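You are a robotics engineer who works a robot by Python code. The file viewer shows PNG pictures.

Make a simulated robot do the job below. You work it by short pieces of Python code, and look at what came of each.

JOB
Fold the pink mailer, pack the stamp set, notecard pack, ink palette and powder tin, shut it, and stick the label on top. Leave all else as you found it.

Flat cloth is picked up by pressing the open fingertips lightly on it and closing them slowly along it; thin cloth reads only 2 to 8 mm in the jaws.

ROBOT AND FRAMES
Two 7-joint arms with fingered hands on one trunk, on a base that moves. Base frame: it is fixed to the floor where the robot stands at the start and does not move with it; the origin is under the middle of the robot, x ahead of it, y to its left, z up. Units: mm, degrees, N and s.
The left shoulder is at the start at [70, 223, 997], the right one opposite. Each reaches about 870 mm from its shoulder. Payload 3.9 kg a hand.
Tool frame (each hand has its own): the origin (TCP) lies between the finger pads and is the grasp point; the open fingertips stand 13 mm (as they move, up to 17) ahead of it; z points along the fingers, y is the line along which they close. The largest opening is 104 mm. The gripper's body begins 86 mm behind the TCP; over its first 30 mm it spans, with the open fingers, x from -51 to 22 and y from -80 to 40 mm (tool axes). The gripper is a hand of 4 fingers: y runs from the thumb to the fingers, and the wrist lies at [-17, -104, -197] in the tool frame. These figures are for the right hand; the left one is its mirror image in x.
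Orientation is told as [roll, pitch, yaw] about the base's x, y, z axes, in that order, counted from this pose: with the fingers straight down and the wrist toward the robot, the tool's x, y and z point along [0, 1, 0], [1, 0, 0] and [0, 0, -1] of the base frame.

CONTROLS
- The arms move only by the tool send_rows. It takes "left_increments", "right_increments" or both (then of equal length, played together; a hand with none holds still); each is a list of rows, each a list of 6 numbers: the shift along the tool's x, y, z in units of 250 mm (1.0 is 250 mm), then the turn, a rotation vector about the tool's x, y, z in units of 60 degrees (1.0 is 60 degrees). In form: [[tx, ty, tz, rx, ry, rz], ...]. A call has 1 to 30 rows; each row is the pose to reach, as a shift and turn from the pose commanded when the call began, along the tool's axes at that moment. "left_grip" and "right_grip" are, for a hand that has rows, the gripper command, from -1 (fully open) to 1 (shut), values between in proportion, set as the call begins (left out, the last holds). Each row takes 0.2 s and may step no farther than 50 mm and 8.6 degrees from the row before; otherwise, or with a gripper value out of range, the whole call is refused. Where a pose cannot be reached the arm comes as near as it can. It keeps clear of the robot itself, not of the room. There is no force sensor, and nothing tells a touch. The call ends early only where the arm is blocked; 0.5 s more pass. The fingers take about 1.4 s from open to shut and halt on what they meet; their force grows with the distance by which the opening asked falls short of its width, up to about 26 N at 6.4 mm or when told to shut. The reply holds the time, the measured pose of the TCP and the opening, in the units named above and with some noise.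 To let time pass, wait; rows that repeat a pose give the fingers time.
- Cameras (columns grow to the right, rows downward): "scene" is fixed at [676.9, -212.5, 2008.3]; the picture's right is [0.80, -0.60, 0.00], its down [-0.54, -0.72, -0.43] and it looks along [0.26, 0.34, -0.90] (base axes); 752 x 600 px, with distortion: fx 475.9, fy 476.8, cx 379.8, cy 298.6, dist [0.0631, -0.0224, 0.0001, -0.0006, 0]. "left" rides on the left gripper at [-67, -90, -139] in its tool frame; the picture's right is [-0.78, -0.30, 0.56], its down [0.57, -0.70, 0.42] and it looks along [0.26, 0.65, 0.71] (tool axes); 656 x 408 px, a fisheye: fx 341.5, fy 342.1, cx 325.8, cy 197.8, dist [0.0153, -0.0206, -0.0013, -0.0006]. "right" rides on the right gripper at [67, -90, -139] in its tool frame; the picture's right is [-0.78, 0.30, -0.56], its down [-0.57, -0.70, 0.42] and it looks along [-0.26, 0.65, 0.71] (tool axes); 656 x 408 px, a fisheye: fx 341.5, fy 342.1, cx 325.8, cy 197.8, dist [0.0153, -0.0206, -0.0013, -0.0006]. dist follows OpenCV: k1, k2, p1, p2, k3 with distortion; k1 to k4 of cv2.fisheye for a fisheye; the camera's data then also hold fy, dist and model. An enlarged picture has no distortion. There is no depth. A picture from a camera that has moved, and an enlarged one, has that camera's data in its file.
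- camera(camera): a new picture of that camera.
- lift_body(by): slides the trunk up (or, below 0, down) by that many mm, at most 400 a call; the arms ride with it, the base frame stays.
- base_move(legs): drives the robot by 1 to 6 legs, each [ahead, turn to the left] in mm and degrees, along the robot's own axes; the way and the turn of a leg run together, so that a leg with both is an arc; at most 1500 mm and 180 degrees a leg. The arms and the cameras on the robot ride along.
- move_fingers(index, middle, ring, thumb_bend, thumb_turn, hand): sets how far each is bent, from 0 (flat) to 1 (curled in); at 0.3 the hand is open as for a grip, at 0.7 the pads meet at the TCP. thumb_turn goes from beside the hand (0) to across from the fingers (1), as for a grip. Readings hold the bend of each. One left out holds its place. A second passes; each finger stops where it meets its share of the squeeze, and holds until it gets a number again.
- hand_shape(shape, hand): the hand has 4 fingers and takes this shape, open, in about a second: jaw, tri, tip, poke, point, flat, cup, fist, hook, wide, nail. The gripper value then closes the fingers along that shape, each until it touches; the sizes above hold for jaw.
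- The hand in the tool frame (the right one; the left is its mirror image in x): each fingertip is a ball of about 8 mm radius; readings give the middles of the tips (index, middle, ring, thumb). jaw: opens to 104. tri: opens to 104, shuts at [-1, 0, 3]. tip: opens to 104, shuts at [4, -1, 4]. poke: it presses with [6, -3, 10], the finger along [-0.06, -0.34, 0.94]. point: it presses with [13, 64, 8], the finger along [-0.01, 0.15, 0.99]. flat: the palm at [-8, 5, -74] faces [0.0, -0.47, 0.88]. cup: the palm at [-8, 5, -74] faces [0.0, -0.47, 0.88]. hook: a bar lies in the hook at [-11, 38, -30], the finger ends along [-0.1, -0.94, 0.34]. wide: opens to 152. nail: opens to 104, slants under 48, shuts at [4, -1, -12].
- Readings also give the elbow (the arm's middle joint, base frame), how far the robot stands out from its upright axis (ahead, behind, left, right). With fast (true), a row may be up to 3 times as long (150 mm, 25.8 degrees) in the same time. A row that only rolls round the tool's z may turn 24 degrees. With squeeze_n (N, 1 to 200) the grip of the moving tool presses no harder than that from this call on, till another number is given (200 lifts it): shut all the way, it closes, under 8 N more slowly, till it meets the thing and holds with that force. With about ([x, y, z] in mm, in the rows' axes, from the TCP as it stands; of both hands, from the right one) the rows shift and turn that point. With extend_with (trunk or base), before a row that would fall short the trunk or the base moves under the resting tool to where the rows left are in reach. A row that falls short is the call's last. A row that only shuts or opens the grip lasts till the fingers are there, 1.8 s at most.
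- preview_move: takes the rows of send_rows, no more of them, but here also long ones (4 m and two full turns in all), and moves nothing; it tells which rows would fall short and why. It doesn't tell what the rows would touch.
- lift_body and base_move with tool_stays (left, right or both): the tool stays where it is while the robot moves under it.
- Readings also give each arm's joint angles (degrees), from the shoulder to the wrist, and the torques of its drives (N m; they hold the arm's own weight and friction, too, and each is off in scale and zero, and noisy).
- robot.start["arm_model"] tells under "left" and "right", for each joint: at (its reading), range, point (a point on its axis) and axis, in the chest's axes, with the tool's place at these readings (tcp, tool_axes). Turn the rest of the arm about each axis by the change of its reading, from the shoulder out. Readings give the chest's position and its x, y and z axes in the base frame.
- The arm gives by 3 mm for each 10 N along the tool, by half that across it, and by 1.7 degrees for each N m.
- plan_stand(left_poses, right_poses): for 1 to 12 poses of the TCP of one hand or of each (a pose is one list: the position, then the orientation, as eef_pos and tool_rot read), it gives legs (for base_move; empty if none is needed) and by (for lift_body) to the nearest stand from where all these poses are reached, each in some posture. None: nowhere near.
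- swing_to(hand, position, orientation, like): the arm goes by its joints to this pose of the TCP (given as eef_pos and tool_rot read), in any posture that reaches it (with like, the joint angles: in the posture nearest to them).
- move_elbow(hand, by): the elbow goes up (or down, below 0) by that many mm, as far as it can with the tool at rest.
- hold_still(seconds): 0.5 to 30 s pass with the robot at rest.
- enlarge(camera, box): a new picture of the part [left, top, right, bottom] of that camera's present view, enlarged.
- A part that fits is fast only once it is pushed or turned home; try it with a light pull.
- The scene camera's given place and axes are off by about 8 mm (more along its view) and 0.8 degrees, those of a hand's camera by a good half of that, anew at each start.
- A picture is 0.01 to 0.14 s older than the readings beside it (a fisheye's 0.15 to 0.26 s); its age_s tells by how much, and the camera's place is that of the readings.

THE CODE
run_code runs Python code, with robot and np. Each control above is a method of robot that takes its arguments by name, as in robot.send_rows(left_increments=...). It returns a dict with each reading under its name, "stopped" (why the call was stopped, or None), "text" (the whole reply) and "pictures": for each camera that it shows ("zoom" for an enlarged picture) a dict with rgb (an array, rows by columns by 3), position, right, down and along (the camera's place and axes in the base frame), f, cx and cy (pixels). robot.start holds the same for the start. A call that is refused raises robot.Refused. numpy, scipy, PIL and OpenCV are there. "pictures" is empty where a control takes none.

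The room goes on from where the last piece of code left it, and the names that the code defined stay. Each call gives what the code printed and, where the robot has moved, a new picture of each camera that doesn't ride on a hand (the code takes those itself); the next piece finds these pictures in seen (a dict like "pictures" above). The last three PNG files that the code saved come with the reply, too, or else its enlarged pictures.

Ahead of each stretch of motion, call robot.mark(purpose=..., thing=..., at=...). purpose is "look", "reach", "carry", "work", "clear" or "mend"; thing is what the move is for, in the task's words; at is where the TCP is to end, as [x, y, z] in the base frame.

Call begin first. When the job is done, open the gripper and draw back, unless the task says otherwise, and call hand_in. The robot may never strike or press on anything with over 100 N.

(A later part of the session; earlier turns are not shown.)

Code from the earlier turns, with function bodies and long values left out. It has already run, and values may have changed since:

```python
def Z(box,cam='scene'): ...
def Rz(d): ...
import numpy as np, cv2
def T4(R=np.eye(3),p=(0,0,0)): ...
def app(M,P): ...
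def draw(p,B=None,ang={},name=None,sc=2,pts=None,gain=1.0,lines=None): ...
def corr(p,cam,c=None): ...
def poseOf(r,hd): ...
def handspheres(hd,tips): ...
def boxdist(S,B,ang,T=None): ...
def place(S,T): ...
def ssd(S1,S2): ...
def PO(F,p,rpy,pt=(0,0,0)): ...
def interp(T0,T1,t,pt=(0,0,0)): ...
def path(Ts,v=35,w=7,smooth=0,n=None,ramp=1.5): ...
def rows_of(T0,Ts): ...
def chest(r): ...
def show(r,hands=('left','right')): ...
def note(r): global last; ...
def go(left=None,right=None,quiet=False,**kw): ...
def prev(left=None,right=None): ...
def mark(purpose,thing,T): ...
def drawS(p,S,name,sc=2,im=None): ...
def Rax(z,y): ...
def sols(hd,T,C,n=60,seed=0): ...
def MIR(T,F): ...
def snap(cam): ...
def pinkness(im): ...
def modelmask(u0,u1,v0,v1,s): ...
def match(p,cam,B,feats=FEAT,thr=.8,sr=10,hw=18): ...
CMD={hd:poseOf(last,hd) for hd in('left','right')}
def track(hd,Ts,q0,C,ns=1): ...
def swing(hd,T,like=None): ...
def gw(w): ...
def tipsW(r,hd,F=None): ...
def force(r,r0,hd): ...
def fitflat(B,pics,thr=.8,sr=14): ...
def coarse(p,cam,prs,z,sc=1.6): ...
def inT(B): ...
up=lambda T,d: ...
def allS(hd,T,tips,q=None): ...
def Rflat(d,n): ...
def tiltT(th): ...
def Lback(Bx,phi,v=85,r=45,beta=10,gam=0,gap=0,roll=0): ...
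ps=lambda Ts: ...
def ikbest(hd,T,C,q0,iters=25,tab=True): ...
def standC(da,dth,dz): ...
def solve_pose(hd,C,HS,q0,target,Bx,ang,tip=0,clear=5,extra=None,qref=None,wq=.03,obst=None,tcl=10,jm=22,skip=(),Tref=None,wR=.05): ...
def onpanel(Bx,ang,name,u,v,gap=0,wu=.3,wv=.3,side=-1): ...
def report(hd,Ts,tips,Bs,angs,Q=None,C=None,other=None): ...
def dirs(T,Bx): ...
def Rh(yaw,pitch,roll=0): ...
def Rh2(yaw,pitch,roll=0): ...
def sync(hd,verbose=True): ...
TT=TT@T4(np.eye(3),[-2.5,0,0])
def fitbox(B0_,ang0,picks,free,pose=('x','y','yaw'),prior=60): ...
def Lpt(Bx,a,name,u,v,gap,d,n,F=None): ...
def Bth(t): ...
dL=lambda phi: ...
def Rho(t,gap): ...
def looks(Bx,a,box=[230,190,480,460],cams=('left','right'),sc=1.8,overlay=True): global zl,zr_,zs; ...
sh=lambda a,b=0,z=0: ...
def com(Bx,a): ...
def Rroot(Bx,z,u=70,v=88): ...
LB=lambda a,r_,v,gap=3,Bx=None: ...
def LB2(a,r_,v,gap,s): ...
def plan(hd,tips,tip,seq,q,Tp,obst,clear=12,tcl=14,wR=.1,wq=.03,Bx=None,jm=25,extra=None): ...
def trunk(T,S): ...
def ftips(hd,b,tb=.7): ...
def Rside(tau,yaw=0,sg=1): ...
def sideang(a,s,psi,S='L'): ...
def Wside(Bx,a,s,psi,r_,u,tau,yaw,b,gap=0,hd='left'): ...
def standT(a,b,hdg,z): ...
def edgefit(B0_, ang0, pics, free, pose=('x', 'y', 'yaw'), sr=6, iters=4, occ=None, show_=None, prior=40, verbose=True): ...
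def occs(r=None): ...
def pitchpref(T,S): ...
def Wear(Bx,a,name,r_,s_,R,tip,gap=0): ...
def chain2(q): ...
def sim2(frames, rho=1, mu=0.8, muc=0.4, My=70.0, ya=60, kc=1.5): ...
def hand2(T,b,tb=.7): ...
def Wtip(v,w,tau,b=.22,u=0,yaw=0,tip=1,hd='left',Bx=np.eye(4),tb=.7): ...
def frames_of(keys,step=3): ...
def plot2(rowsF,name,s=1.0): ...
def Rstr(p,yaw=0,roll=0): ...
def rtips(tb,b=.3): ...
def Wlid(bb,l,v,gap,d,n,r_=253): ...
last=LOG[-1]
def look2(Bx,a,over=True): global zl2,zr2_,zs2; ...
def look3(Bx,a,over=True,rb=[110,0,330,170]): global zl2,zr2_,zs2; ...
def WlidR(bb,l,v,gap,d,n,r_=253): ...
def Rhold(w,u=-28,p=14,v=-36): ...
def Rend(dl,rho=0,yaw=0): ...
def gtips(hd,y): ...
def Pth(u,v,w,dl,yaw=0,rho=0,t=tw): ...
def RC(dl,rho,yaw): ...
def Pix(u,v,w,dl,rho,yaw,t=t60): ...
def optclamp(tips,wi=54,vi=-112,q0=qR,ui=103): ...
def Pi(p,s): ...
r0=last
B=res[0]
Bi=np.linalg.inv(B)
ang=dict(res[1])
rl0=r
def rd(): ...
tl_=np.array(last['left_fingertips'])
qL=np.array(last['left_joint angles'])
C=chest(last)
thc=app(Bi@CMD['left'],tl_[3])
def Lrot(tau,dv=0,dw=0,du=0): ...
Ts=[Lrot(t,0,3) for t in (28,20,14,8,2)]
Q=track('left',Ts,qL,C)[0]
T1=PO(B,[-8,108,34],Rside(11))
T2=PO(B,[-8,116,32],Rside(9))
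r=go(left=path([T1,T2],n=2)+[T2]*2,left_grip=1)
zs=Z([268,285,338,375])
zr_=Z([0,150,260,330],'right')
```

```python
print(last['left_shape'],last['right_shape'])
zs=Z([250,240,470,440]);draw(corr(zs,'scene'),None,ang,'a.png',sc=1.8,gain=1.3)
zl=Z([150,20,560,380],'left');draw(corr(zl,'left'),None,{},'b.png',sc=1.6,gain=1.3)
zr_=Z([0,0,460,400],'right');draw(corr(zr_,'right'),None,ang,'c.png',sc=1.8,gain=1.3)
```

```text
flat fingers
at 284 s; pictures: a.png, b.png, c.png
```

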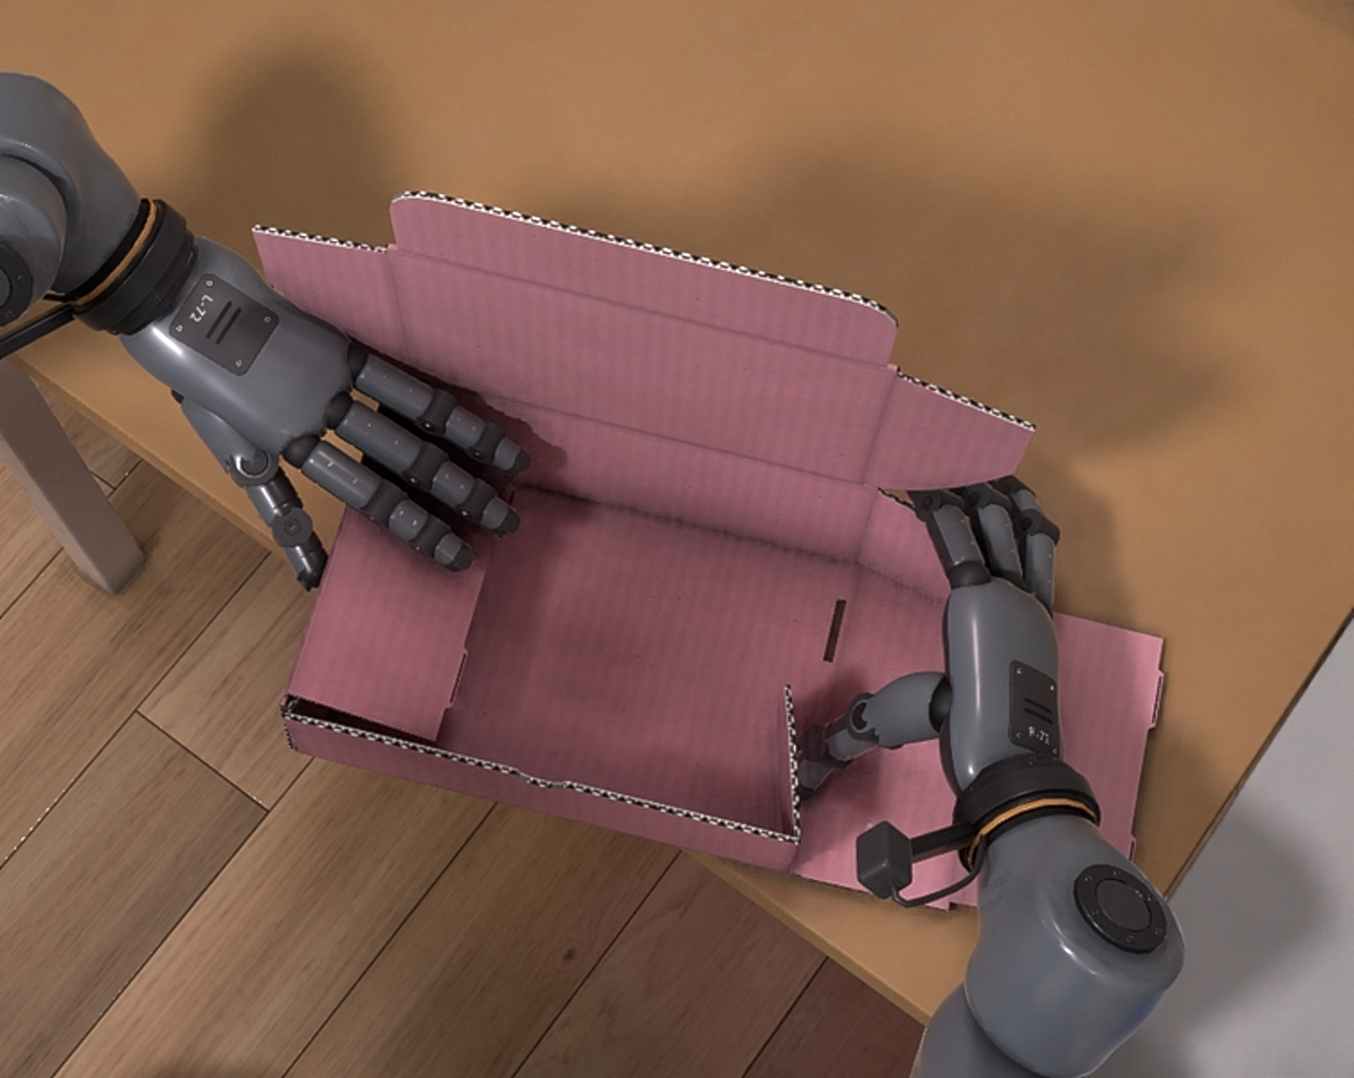

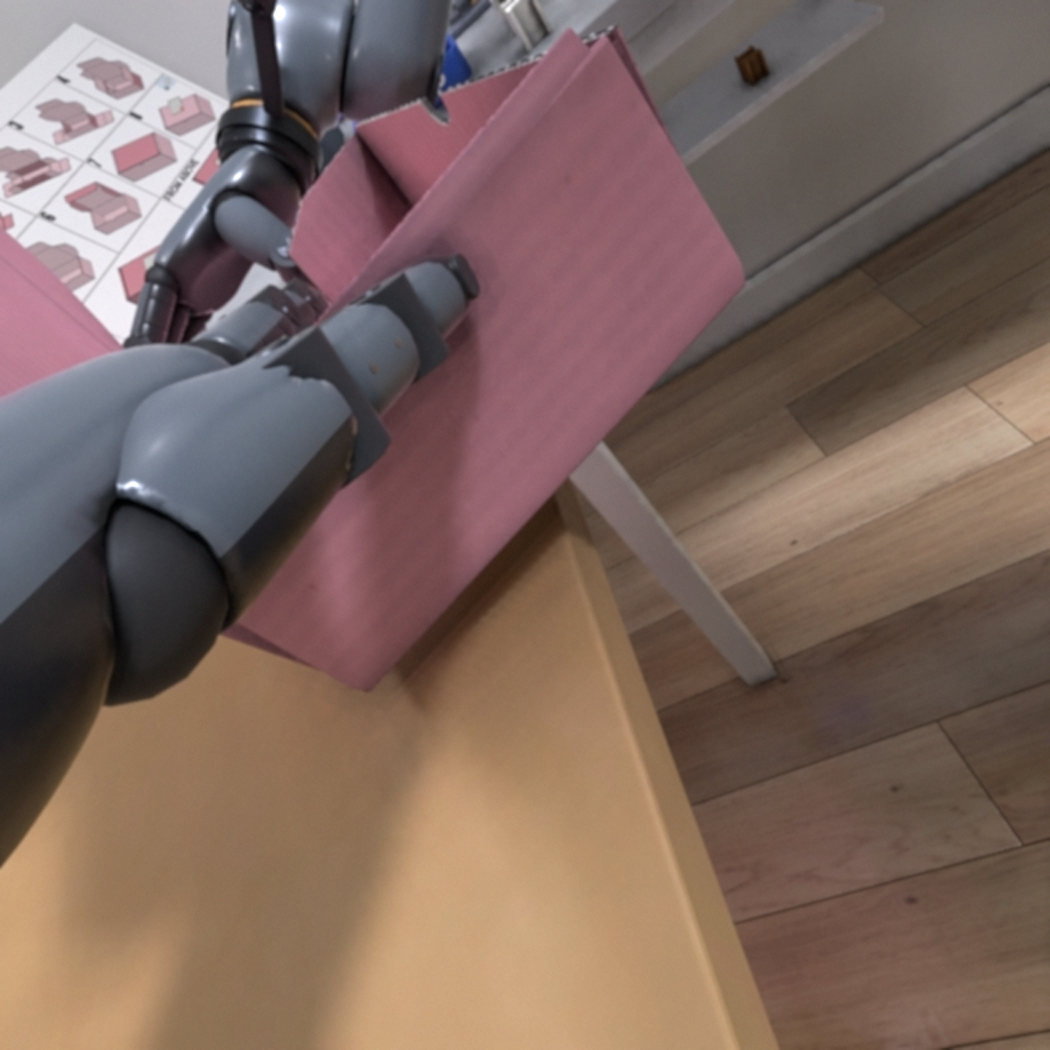

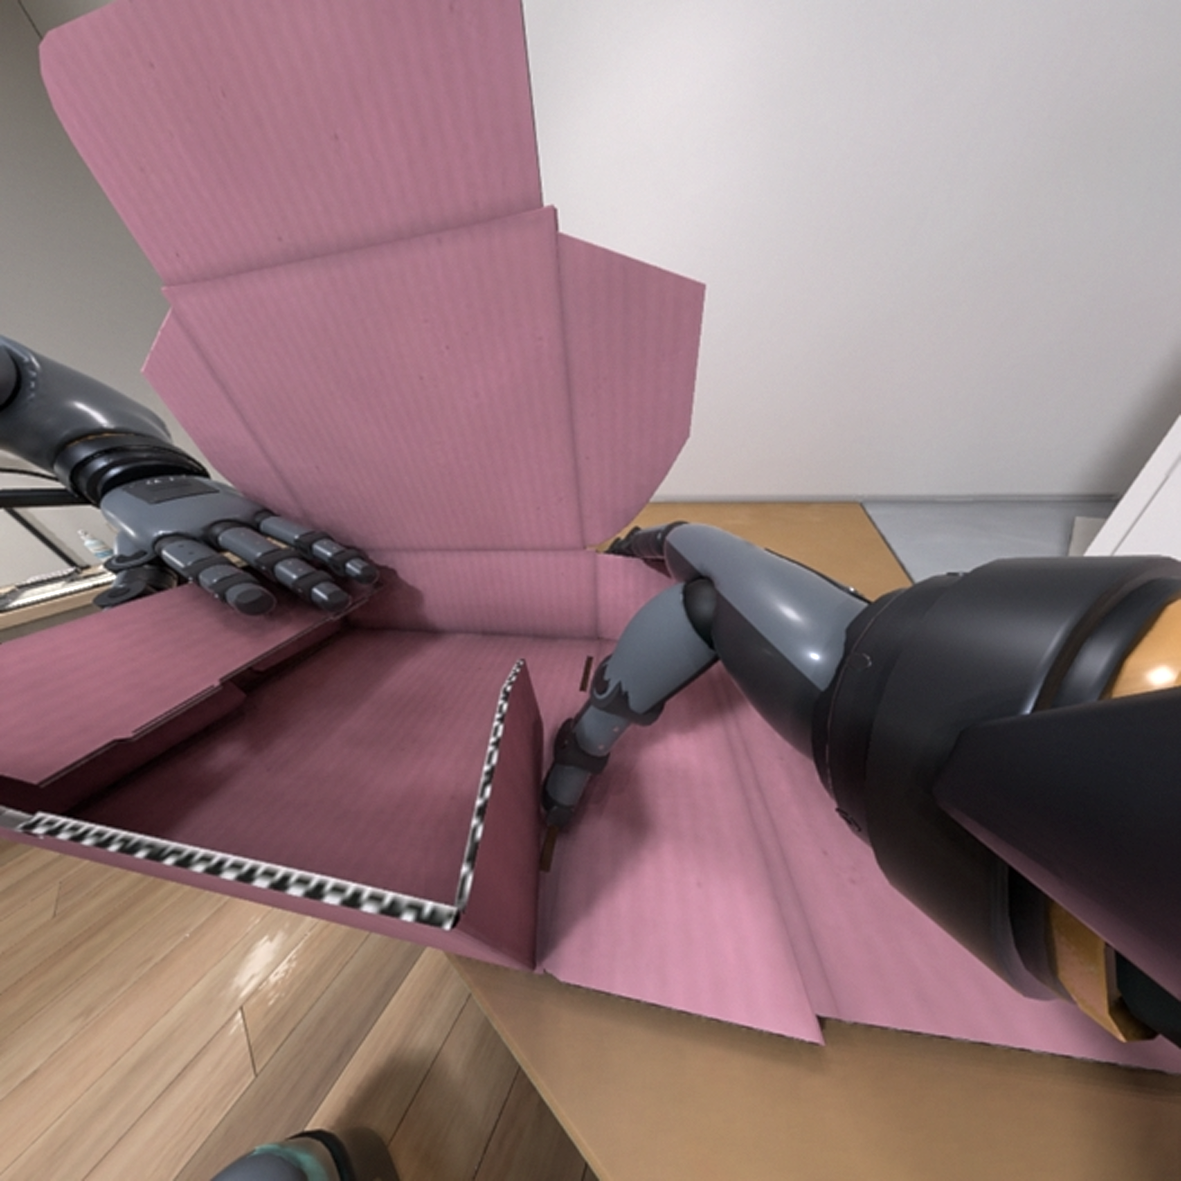

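```python
pk=[(zs,'scene',1.8,[((287,712),'F',(-151,117.5)),((797,840),'F',(-151,-117.5)),((793,873),'F',(-78.5,-117.5)),((295,752),'F',(-78.5,117.5)),((520,774),'F',(-151,11)),((570,786),'F',(-151,-11)),
 ((438,740),'iL',(-73,270.5)),((458,708),'iL',(-55,273.6)),((467,652),'iL',(-28.5,273.6)),((293,696),'iL',(-76,199.7)),
 ((1163,638),'iR',(73,-270.5)),((948,909),'sR',(-80,-193.5)),((841,600),'base',(57.7,-113.9)),((828,661),'base',(25.5,-113.9)),
 ((254,228),'fL',(276,172.7)),((1034,428),'fR',(276,-172.7)),((388,246),'lid',(304.7,109.7)),((898,367),'lid',(304.7,-109.7)),((878,488),'B',(151,-117.5)),((787,686),'eFR',(-133.3,-191.5))]),
 (zl,'left',1.6,[((368,690),'sL',(78.5,120)),((745,280),'sL',(-78.5,120)),((607,38),'sL',(-80,193.5)),((571,29),'iL',(-73,270.5))][:3]),
 (zr_,'right',1.8,[((823,1045),'sR',(-80,-193.5)),((452,922),'F',(-151,-117.5)),((533,968),'F',(-78.5,-117.5)),((38,783),'iL',(-73,270.5)),((704,285),'fR',(276,-172.7)),((556,207),'lid',(304.7,-109.7)),((165,288),'lid',(304.7,109.7)),((521,660),'eFR',(-133.3,-191.5))])]
B0_=B@T4(Rz(12),[-25,-20,0]);a0=dict(ang);a0.update(iL=105,rL=10,eFR=95,F=88,B=80,lid=15)
import dis
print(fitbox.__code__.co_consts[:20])
for pose in (('x','y','yaw'),('x','y','z','roll','pitch','yaw')):
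  try:
    res=fitbox(B0_,a0,pk,['F','B','lid','sL','iL','eFR','sR','fR','fL'],pose=pose)
    print(inT(res[0]),{k:round(float(v),1) for k,v in res[1].items()})
  except Exception as e: print('ERR',e)
print(tipsW(last,'left',res[0]),tipsW(last,'right',res[0]))
draw(corr(zs,'scene'),res[0],res[1],'a.png',sc=1.8,gain=1.3)
draw(corr(zl,'left'),res[0],res[1],'b.png',sc=1.5,gain=1.3)
draw(corr(zr_,'right'),res[0],res[1],'c.png',sc=1.5,gain=1.3)
```

```text
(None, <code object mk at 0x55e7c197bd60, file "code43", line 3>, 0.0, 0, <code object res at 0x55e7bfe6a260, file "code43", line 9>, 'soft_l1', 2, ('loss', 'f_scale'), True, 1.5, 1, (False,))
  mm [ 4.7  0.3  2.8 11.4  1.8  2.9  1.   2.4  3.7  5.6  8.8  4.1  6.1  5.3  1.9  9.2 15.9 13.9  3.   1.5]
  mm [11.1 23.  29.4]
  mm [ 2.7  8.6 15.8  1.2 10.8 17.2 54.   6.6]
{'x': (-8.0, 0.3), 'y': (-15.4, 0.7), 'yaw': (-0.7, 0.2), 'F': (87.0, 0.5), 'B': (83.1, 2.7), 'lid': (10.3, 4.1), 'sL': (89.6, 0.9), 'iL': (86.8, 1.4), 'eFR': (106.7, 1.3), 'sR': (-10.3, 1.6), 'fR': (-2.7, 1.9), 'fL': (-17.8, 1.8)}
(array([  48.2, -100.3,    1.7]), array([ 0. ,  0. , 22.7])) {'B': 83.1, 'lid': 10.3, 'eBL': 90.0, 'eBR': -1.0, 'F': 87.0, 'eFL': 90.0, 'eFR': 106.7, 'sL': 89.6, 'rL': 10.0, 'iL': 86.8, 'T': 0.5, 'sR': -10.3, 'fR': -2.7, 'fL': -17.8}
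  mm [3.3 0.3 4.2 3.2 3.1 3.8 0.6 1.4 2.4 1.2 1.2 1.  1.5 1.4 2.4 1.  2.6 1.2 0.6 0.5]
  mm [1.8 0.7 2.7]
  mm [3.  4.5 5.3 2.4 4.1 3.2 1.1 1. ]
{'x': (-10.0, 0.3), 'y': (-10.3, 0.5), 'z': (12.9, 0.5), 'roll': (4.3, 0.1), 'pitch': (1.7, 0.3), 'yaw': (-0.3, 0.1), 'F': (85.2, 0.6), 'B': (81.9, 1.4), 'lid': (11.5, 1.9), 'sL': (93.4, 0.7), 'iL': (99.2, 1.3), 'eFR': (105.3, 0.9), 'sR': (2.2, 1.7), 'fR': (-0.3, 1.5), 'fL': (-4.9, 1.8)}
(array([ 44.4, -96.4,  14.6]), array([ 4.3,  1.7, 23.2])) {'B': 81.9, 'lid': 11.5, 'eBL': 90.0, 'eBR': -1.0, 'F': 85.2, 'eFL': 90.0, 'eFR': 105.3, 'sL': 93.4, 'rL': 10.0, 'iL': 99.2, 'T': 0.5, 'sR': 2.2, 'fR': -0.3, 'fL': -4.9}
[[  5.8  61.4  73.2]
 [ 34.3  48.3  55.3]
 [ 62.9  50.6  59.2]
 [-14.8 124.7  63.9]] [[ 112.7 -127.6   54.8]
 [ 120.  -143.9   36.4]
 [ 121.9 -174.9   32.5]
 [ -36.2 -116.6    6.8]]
at 284 s; pictures: a.png, b.png, c.png
```

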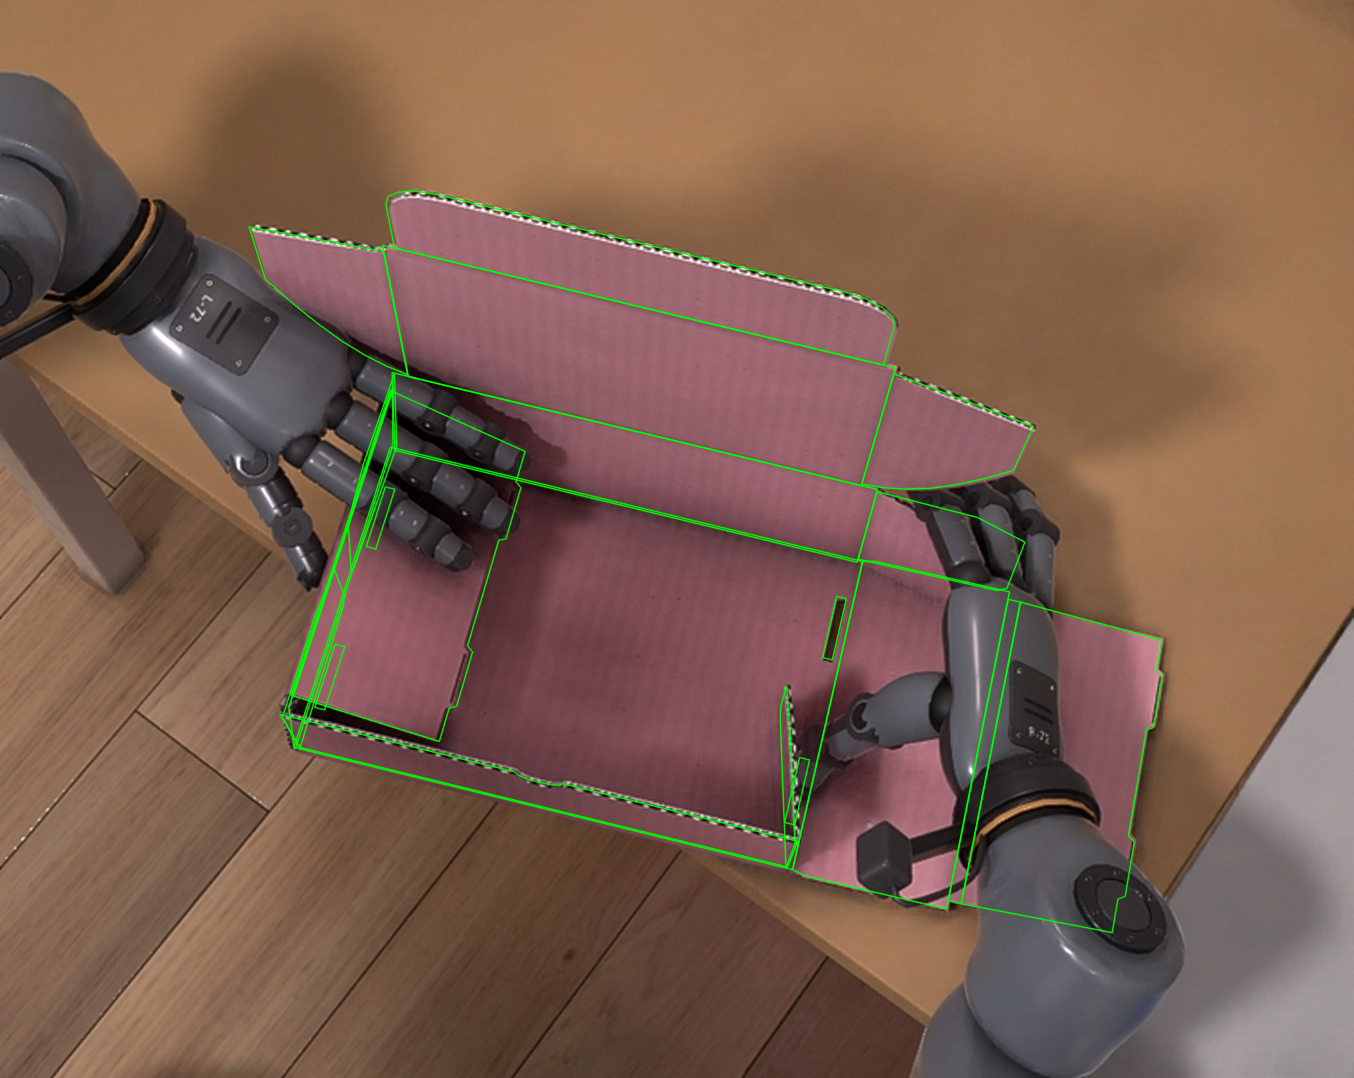

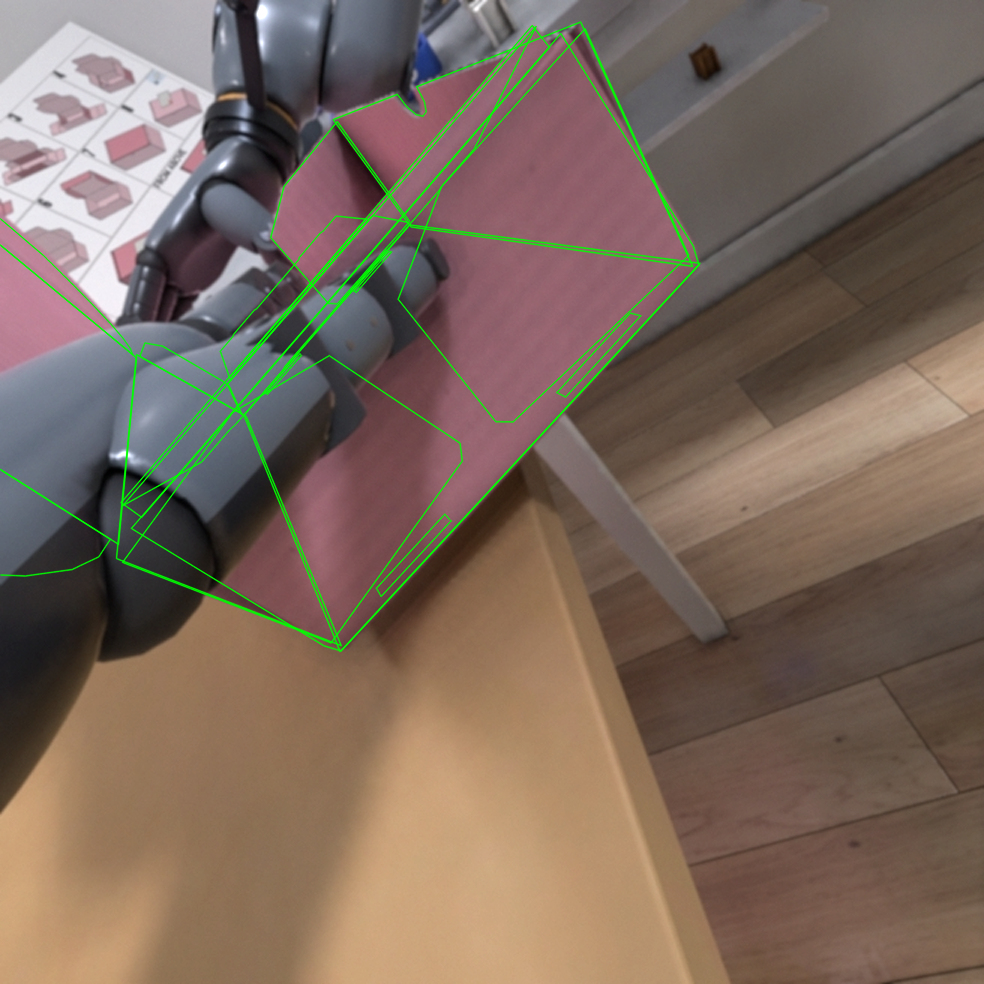

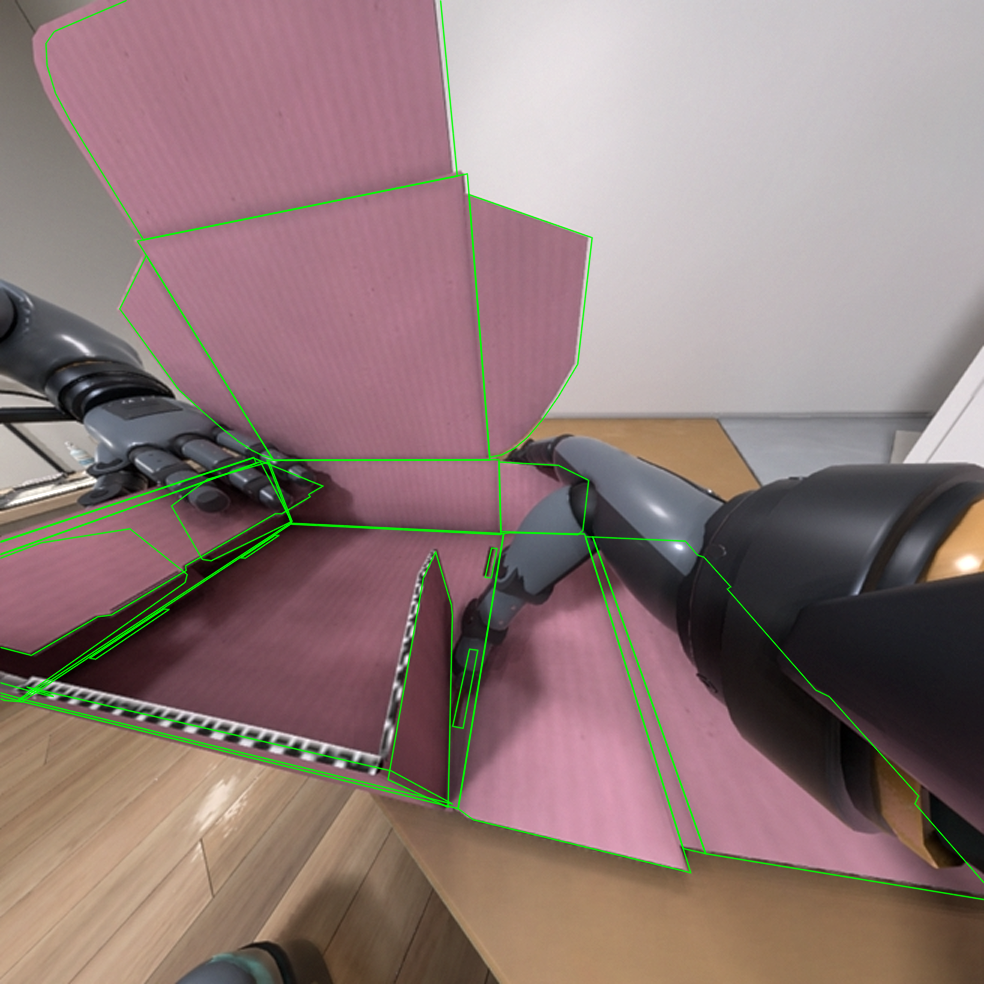

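```python
B6,a6=res[0],dict(res[1]);tf=np.array(last['left_fingertips']);C=chest(last);qL=np.array(last['left_joint angles'])
Pv=np.array([92,-160,60.]);pw=app(np.linalg.inv(TT)@B6,Pv)
R_=Rz(11.5);o=pw-R_@Pv;Bt=TT@T4(R_,[o[0],o[1],1.7]);print(inT(Bt))
Tm=poseOf(last,'left');print((np.linalg.inv(B6)@Tm).round(2))
def Lth(Bx,p,tau,yaw=0): return PO(Bx,p,Rside(tau,yaw),tf[3])
Bm=interp(B6,Bt,.5,Pv)
TA=[CMD['left'],Lth(Bm,[-15,124,63],12,-6),Lth(Bt,[-15,124,62],11),Lth(Bt,[-25,136,72],12),PO(Bt,[-8,140,92],Rside(24))]
for T in TA: print(app(np.linalg.inv(Bt)@T,tf).round(0).tolist(),(np.linalg.inv(Bt)@T)[:3,3].round(0))
Ts=path(TA[:3],v=14,w=4,smooth=1)+path(TA[2:],v=30,w=6,smooth=1)
Q=track('left',Ts,qL,C)[0]
at=dict(a6);at.update(sL=90,B=84,lid=18,sR=0,fL=0,fR=0,eFR=70)
report('left',Ts[-6:],tf,Bt,at,Q[-6:],C)
report('left',Ts[-1:],ftips('left',.36,.7),Bt,at,Q[-1:],C);print(app(np.linalg.inv(Bt)@Ts[-1],ftips('left',.36,.7)))
print(len(Ts))
```

```text
(array([ 72.8, -72. ,   1.7]), array([ 0. ,  0. , 11.5]))
[[  1.   -0.3   0.   51.9]
 [ -0.2  -0.9  -0.2 145.9]
 [  0.1   0.2  -1.    9.5]
 [  0.    0.    0.    1. ]]
[[-26.0, 31.0, 89.0], [3.0, 27.0, 69.0], [30.0, 37.0, 71.0], [-63.0, 88.0, 87.0]] [ -8. 130.  32.]
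[[-7.0, 55.0, 76.0], [22.0, 51.0, 55.0], [50.0, 60.0, 57.0], [-43.0, 111.0, 74.0]] [ 11. 152.  17.]
[[22.0, 68.0, 66.0], [51.0, 63.0, 45.0], [78.0, 73.0, 47.0], [-15.0, 124.0, 62.0]] [ 40. 164.   5.]
[[12.0, 80.0, 77.0], [41.0, 75.0, 56.0], [68.0, 84.0, 58.0], [-25.0, 136.0, 72.0]] [ 30. 175.  14.]
[[-26.0, 60.0, 173.0], [3.0, 51.0, 154.0], [30.0, 60.0, 154.0], [-63.0, 114.0, 156.0]] [ -8. 140.  92.]
0 iL:-11#14 sL:-11#21 rL:-9#7 | table 44#1 jm 48 [ 24.  36. -25.  91.  82. -67. -57.] 
1 iL:0#22 rL:2#21 fL:6#46 | table 67#1 jm 48 [ 21.  38. -23.  96.  84. -67. -56.] 
2 fL:10#46 lid:16#22 rL:21#3 | table 92#1 jm 44 [ 19.  38. -21. 100.  85. -67. -54.] 
3 fL:14#45 lid:20#21 rL:41#3 | table 116#1 jm 41 [ 18.  38. -19. 103.  87. -67. -53.] 
4 fL:19#45 lid:24#21 T:57#20 | table 140#1 jm 38 [ 16.  38. -18. 106.  88. -66. -52.] 
5 fL:21#45 lid:26#21 T:52#20 | table 146#25 jm 37 [ 16.  38. -17. 107.  89. -66. -52.] 
0 iL:20#3 rL:20#3 fL:21#45 | table 79#3 jm 37 [ 16.  38. -17. 107.  89. -66. -52.] 
[[-19.3  91.4 109.6]
 [  3.   90.7 109.6]
 [ 26.3  92.3 113.2]
 [ -8.  147.   85.6]]
13
at 284 s; pictures: none, as the robot has not moved
```

```python
Trel=T4(p=[0,-1,0])@np.linalg.inv(B6)@Tm
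Bti=np.linalg.inv(Bt)
Tend=PO(Bt,[-8,140,86],Rside(26))
Tout=Bt@T4(p=[-14,10,24])@Trel
TA=[CMD['left'],Bm@Trel,Bt@Trel,Tout,Tend]
Ts=path(TA[:3],v=14,w=4,smooth=1);n1=len(Ts);Ts+=path(TA[2:],v=28,w=6,smooth=1)
Q=track('left',Ts,qL,C)[0]
report('left',Ts[n1-1:],tf,Bt,at,Q[n1-1:],C)
mark('mend','pink mailer left inner wall',Tend)
r=go(left=Ts)
r=note(robot.move_fingers(index=.36,middle=.36,ring=.36,thumb_bend=.7,thumb_turn=1,hand='left'))
show(r);print(force(r,r0,'right'));print(tipsW(r,'left',Bt),tipsW(r,'right',Bt))
looks(Bt,at)
```

```text
0 fL:-14#46 iL:-8#6 rL:-7#6 | table 49#1 jm 41 [ 33.  32. -27.  78.  89. -74. -76.] 
1 fL:-12#46 sL:-2#3 iL:-2#1 | table 56#1 jm 40 [ 32.  33. -26.  80.  89. -75. -74.] 
2 fL:-9#45 rL:8#3 iL:8#3 | table 78#1 jm 41 [ 29.  35. -24.  87.  90. -74. -70.] 
3 fL:1#45 lid:15#20 rL:25#3 | table 100#1 jm 43 [ 24.  37. -22.  94.  91. -72. -65.] 
4 fL:10#45 lid:20#20 rL:41#3 | table 119#1 jm 45 [ 21.  37. -20.  99.  91. -69. -60.] 
5 fL:19#45 lid:25#21 rL:58#31 | table 134#25 jm 39 [ 17.  38. -18. 105.  91. -66. -56.] 
6 fL:23#45 lid:27#21 T:57#20 | table 138#25 jm 38 [ 15.  38. -17. 106.  91. -65. -54.] 
t 287.3 stopped None chest [304.4, 46.3, 1206.4]
left table [37.3 63.1 89.1] [  0.  -26.1 -78.5] err(table) [ 0.3 -0.5  1.4] rot [-0.1  0.  -0. ] w 96.1
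   q [15.1, 38.4, -17.0, 106.8, 91.8, -64.4, -54.1] tau [12.41, 4.58, 6.34, 6.57, 0.34, 0.52, 0.05] 
   tips [[-16.3, 94.9, -23.8], [10.5, 106.2, -18.8], [38.9, 96.8, -23.3], [-40.1, 55.9, -47.1]] [0.01, 0.0, 0.0, 0.7, 0.01]
t 288.6 stopped None chest [304.3, 46.3, 1206.4]
left table [37.2 63.  89. ] [  0.  -26.2 -78.7] err(table) [ 0.1 -0.6  1.3] rot [-0.2 -0.1  0.1] w 62.4
   q [15.1, 38.4, -17.0, 106.7, 91.8, -64.4, -54.2] tau [11.55, 4.82, 6.68, 7.46, 0.29, 0.57, 0.06] 
   tips [[-12.8, 62.1, -0.2], [11.1, 65.3, 5.6], [35.0, 60.0, 1.0], [-65.7, 11.5, -24.5]] [0.3, 0.26, 0.3, 0.88, 0.37]
right table [ 134.8 -187.7   24.3] [ 48.5 -15.1  11.4] err(table) [ 1.8 -2.   4.7] rot [-0.3 -0.  -0.2] w 141.1
   q [31.6, 53.6, -63.4, 72.7, -1.0, 25.4, 106.8] tau [11.64, 8.15, 5.08, 1.42, -0.58, 0.04, -0.08] 
   tips [[13.9, 71.7, -3.9], [-10.8, 75.6, 1.3], [-36.7, 82.8, -17.2], [0.8, -82.8, -13.5]] [0.21, 0.2, 0.12, 0.0, 0.96]
[ 1.4 -6.5 10.8]
[[-20.9  83.8 114.9]
 [  3.   78.3 111.1]
 [ 26.9  85.  112.9]
 [-73.7 140.  114.4]] [[ 103.5 -119.6   53.8]
 [ 113.  -132.1   33.7]
 [ 121.8 -163.1   28.6]
 [ -44.7 -135.3   10.2]]
at 289 s; pictures: scene, a.png, b.png, c.png
```

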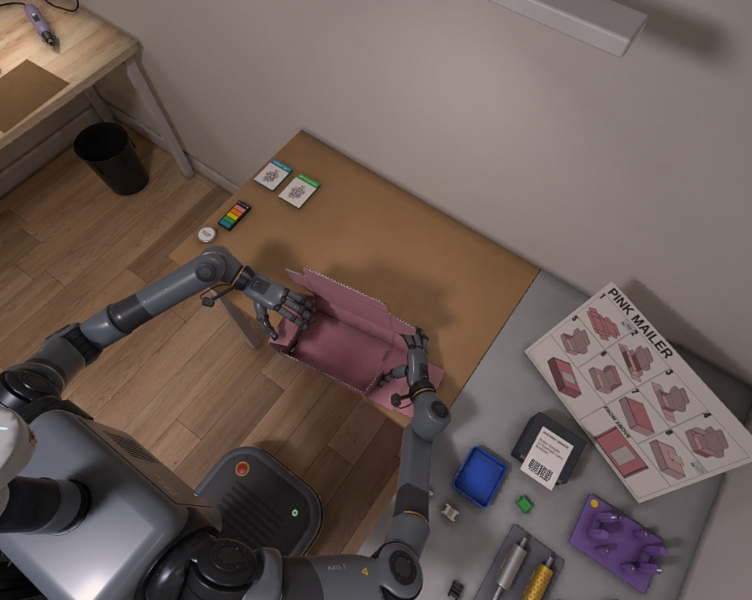

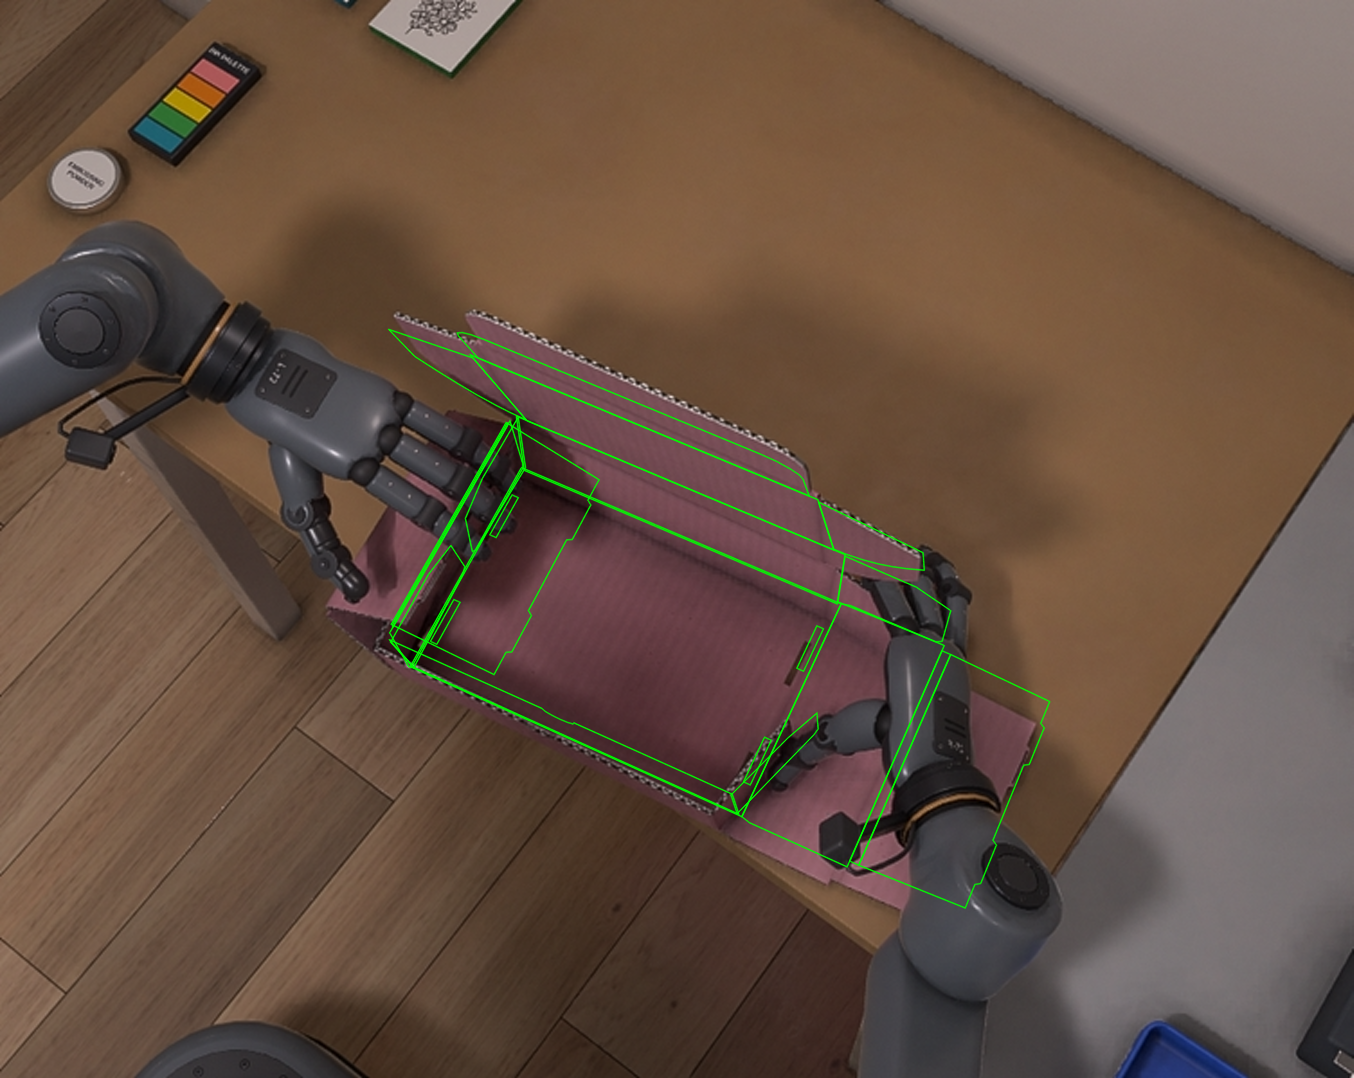

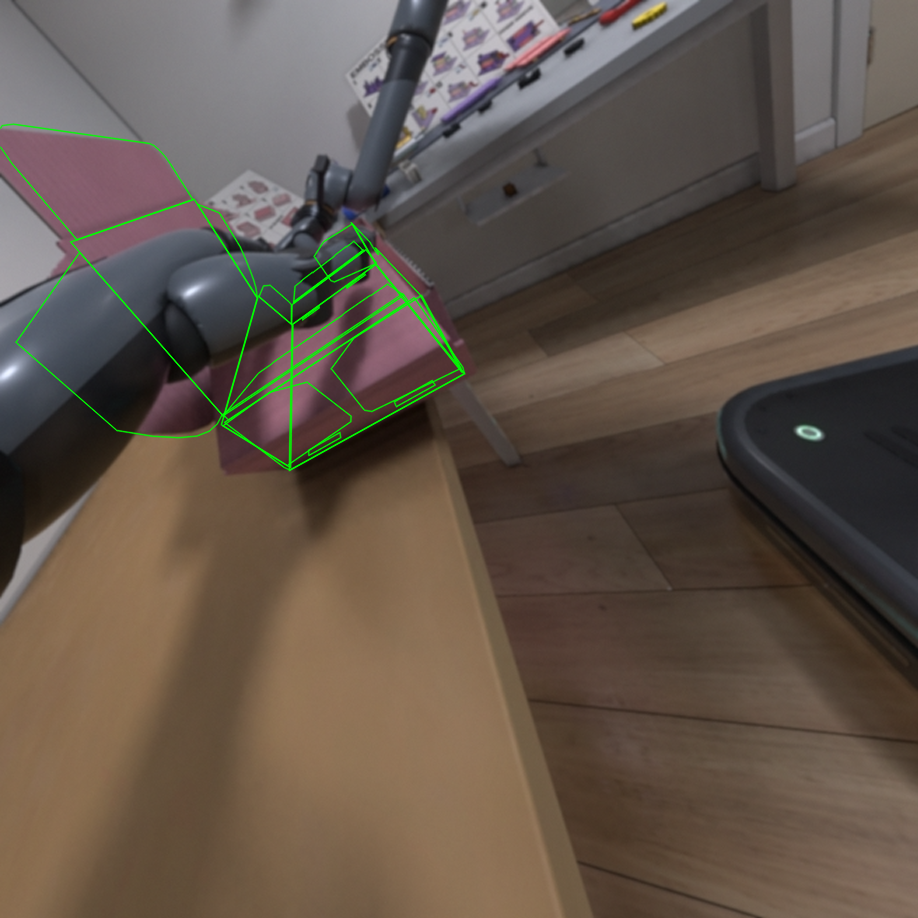

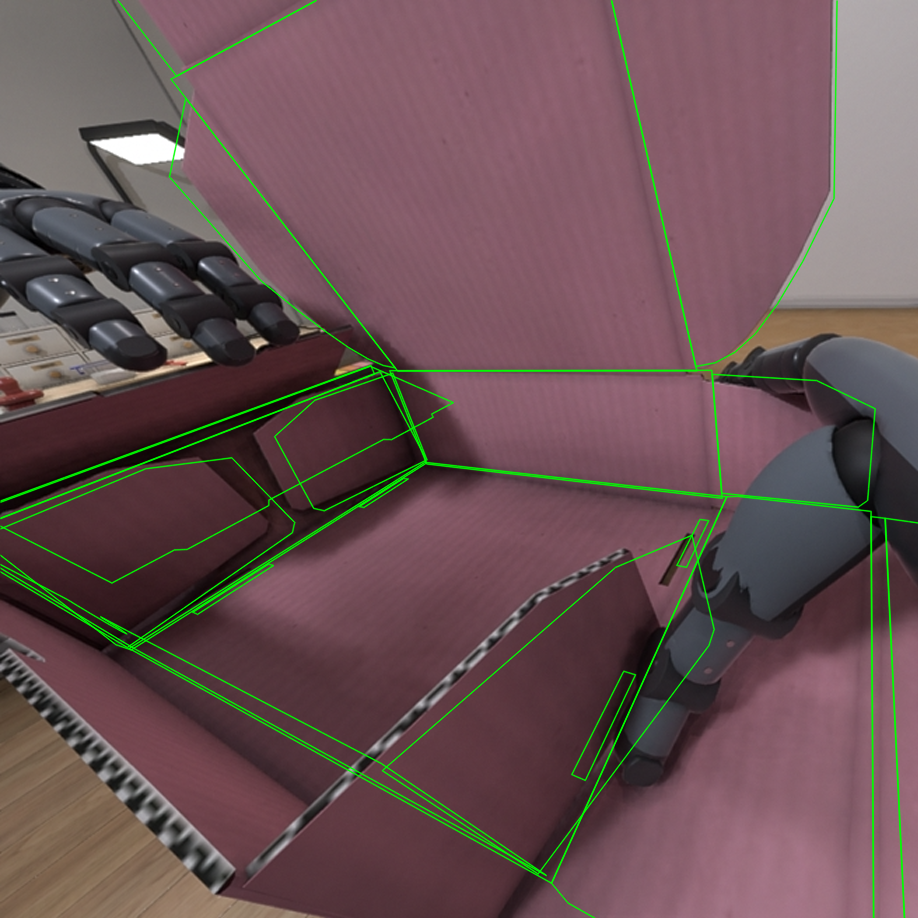

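```python
def tipsnow(hd):
    r=robot.preview_move(**{hd+'_increments':[[0]*6]});k=[k for k in r if 'fingertips' in k][0];return app(np.linalg.inv(CMD[hd]),np.array(r[k]))
print(tipsnow('left'))
zs=Z([250,240,470,440]);draw(corr(zs,'scene'),None,ang,'a.png',sc=1.8,gain=1.3)
zl=Z([200,60,480,300],'left');draw(corr(zl,'left'),None,{},'b.png',sc=1.6,gain=1.3)
zr_=Z([0,0,460,400],'right');draw(corr(zr_,'right'),None,ang,'c.png',sc=1.8,gain=1.3)
```

```text
[[-12.8  61.7  -1.4]
 [ 11.2  65.5   4.9]
 [ 35.6  59.9  -0.1]
 [-66.   11.9 -24.6]]
at 289 s; pictures: scene, a.png, b.png, c.png
```

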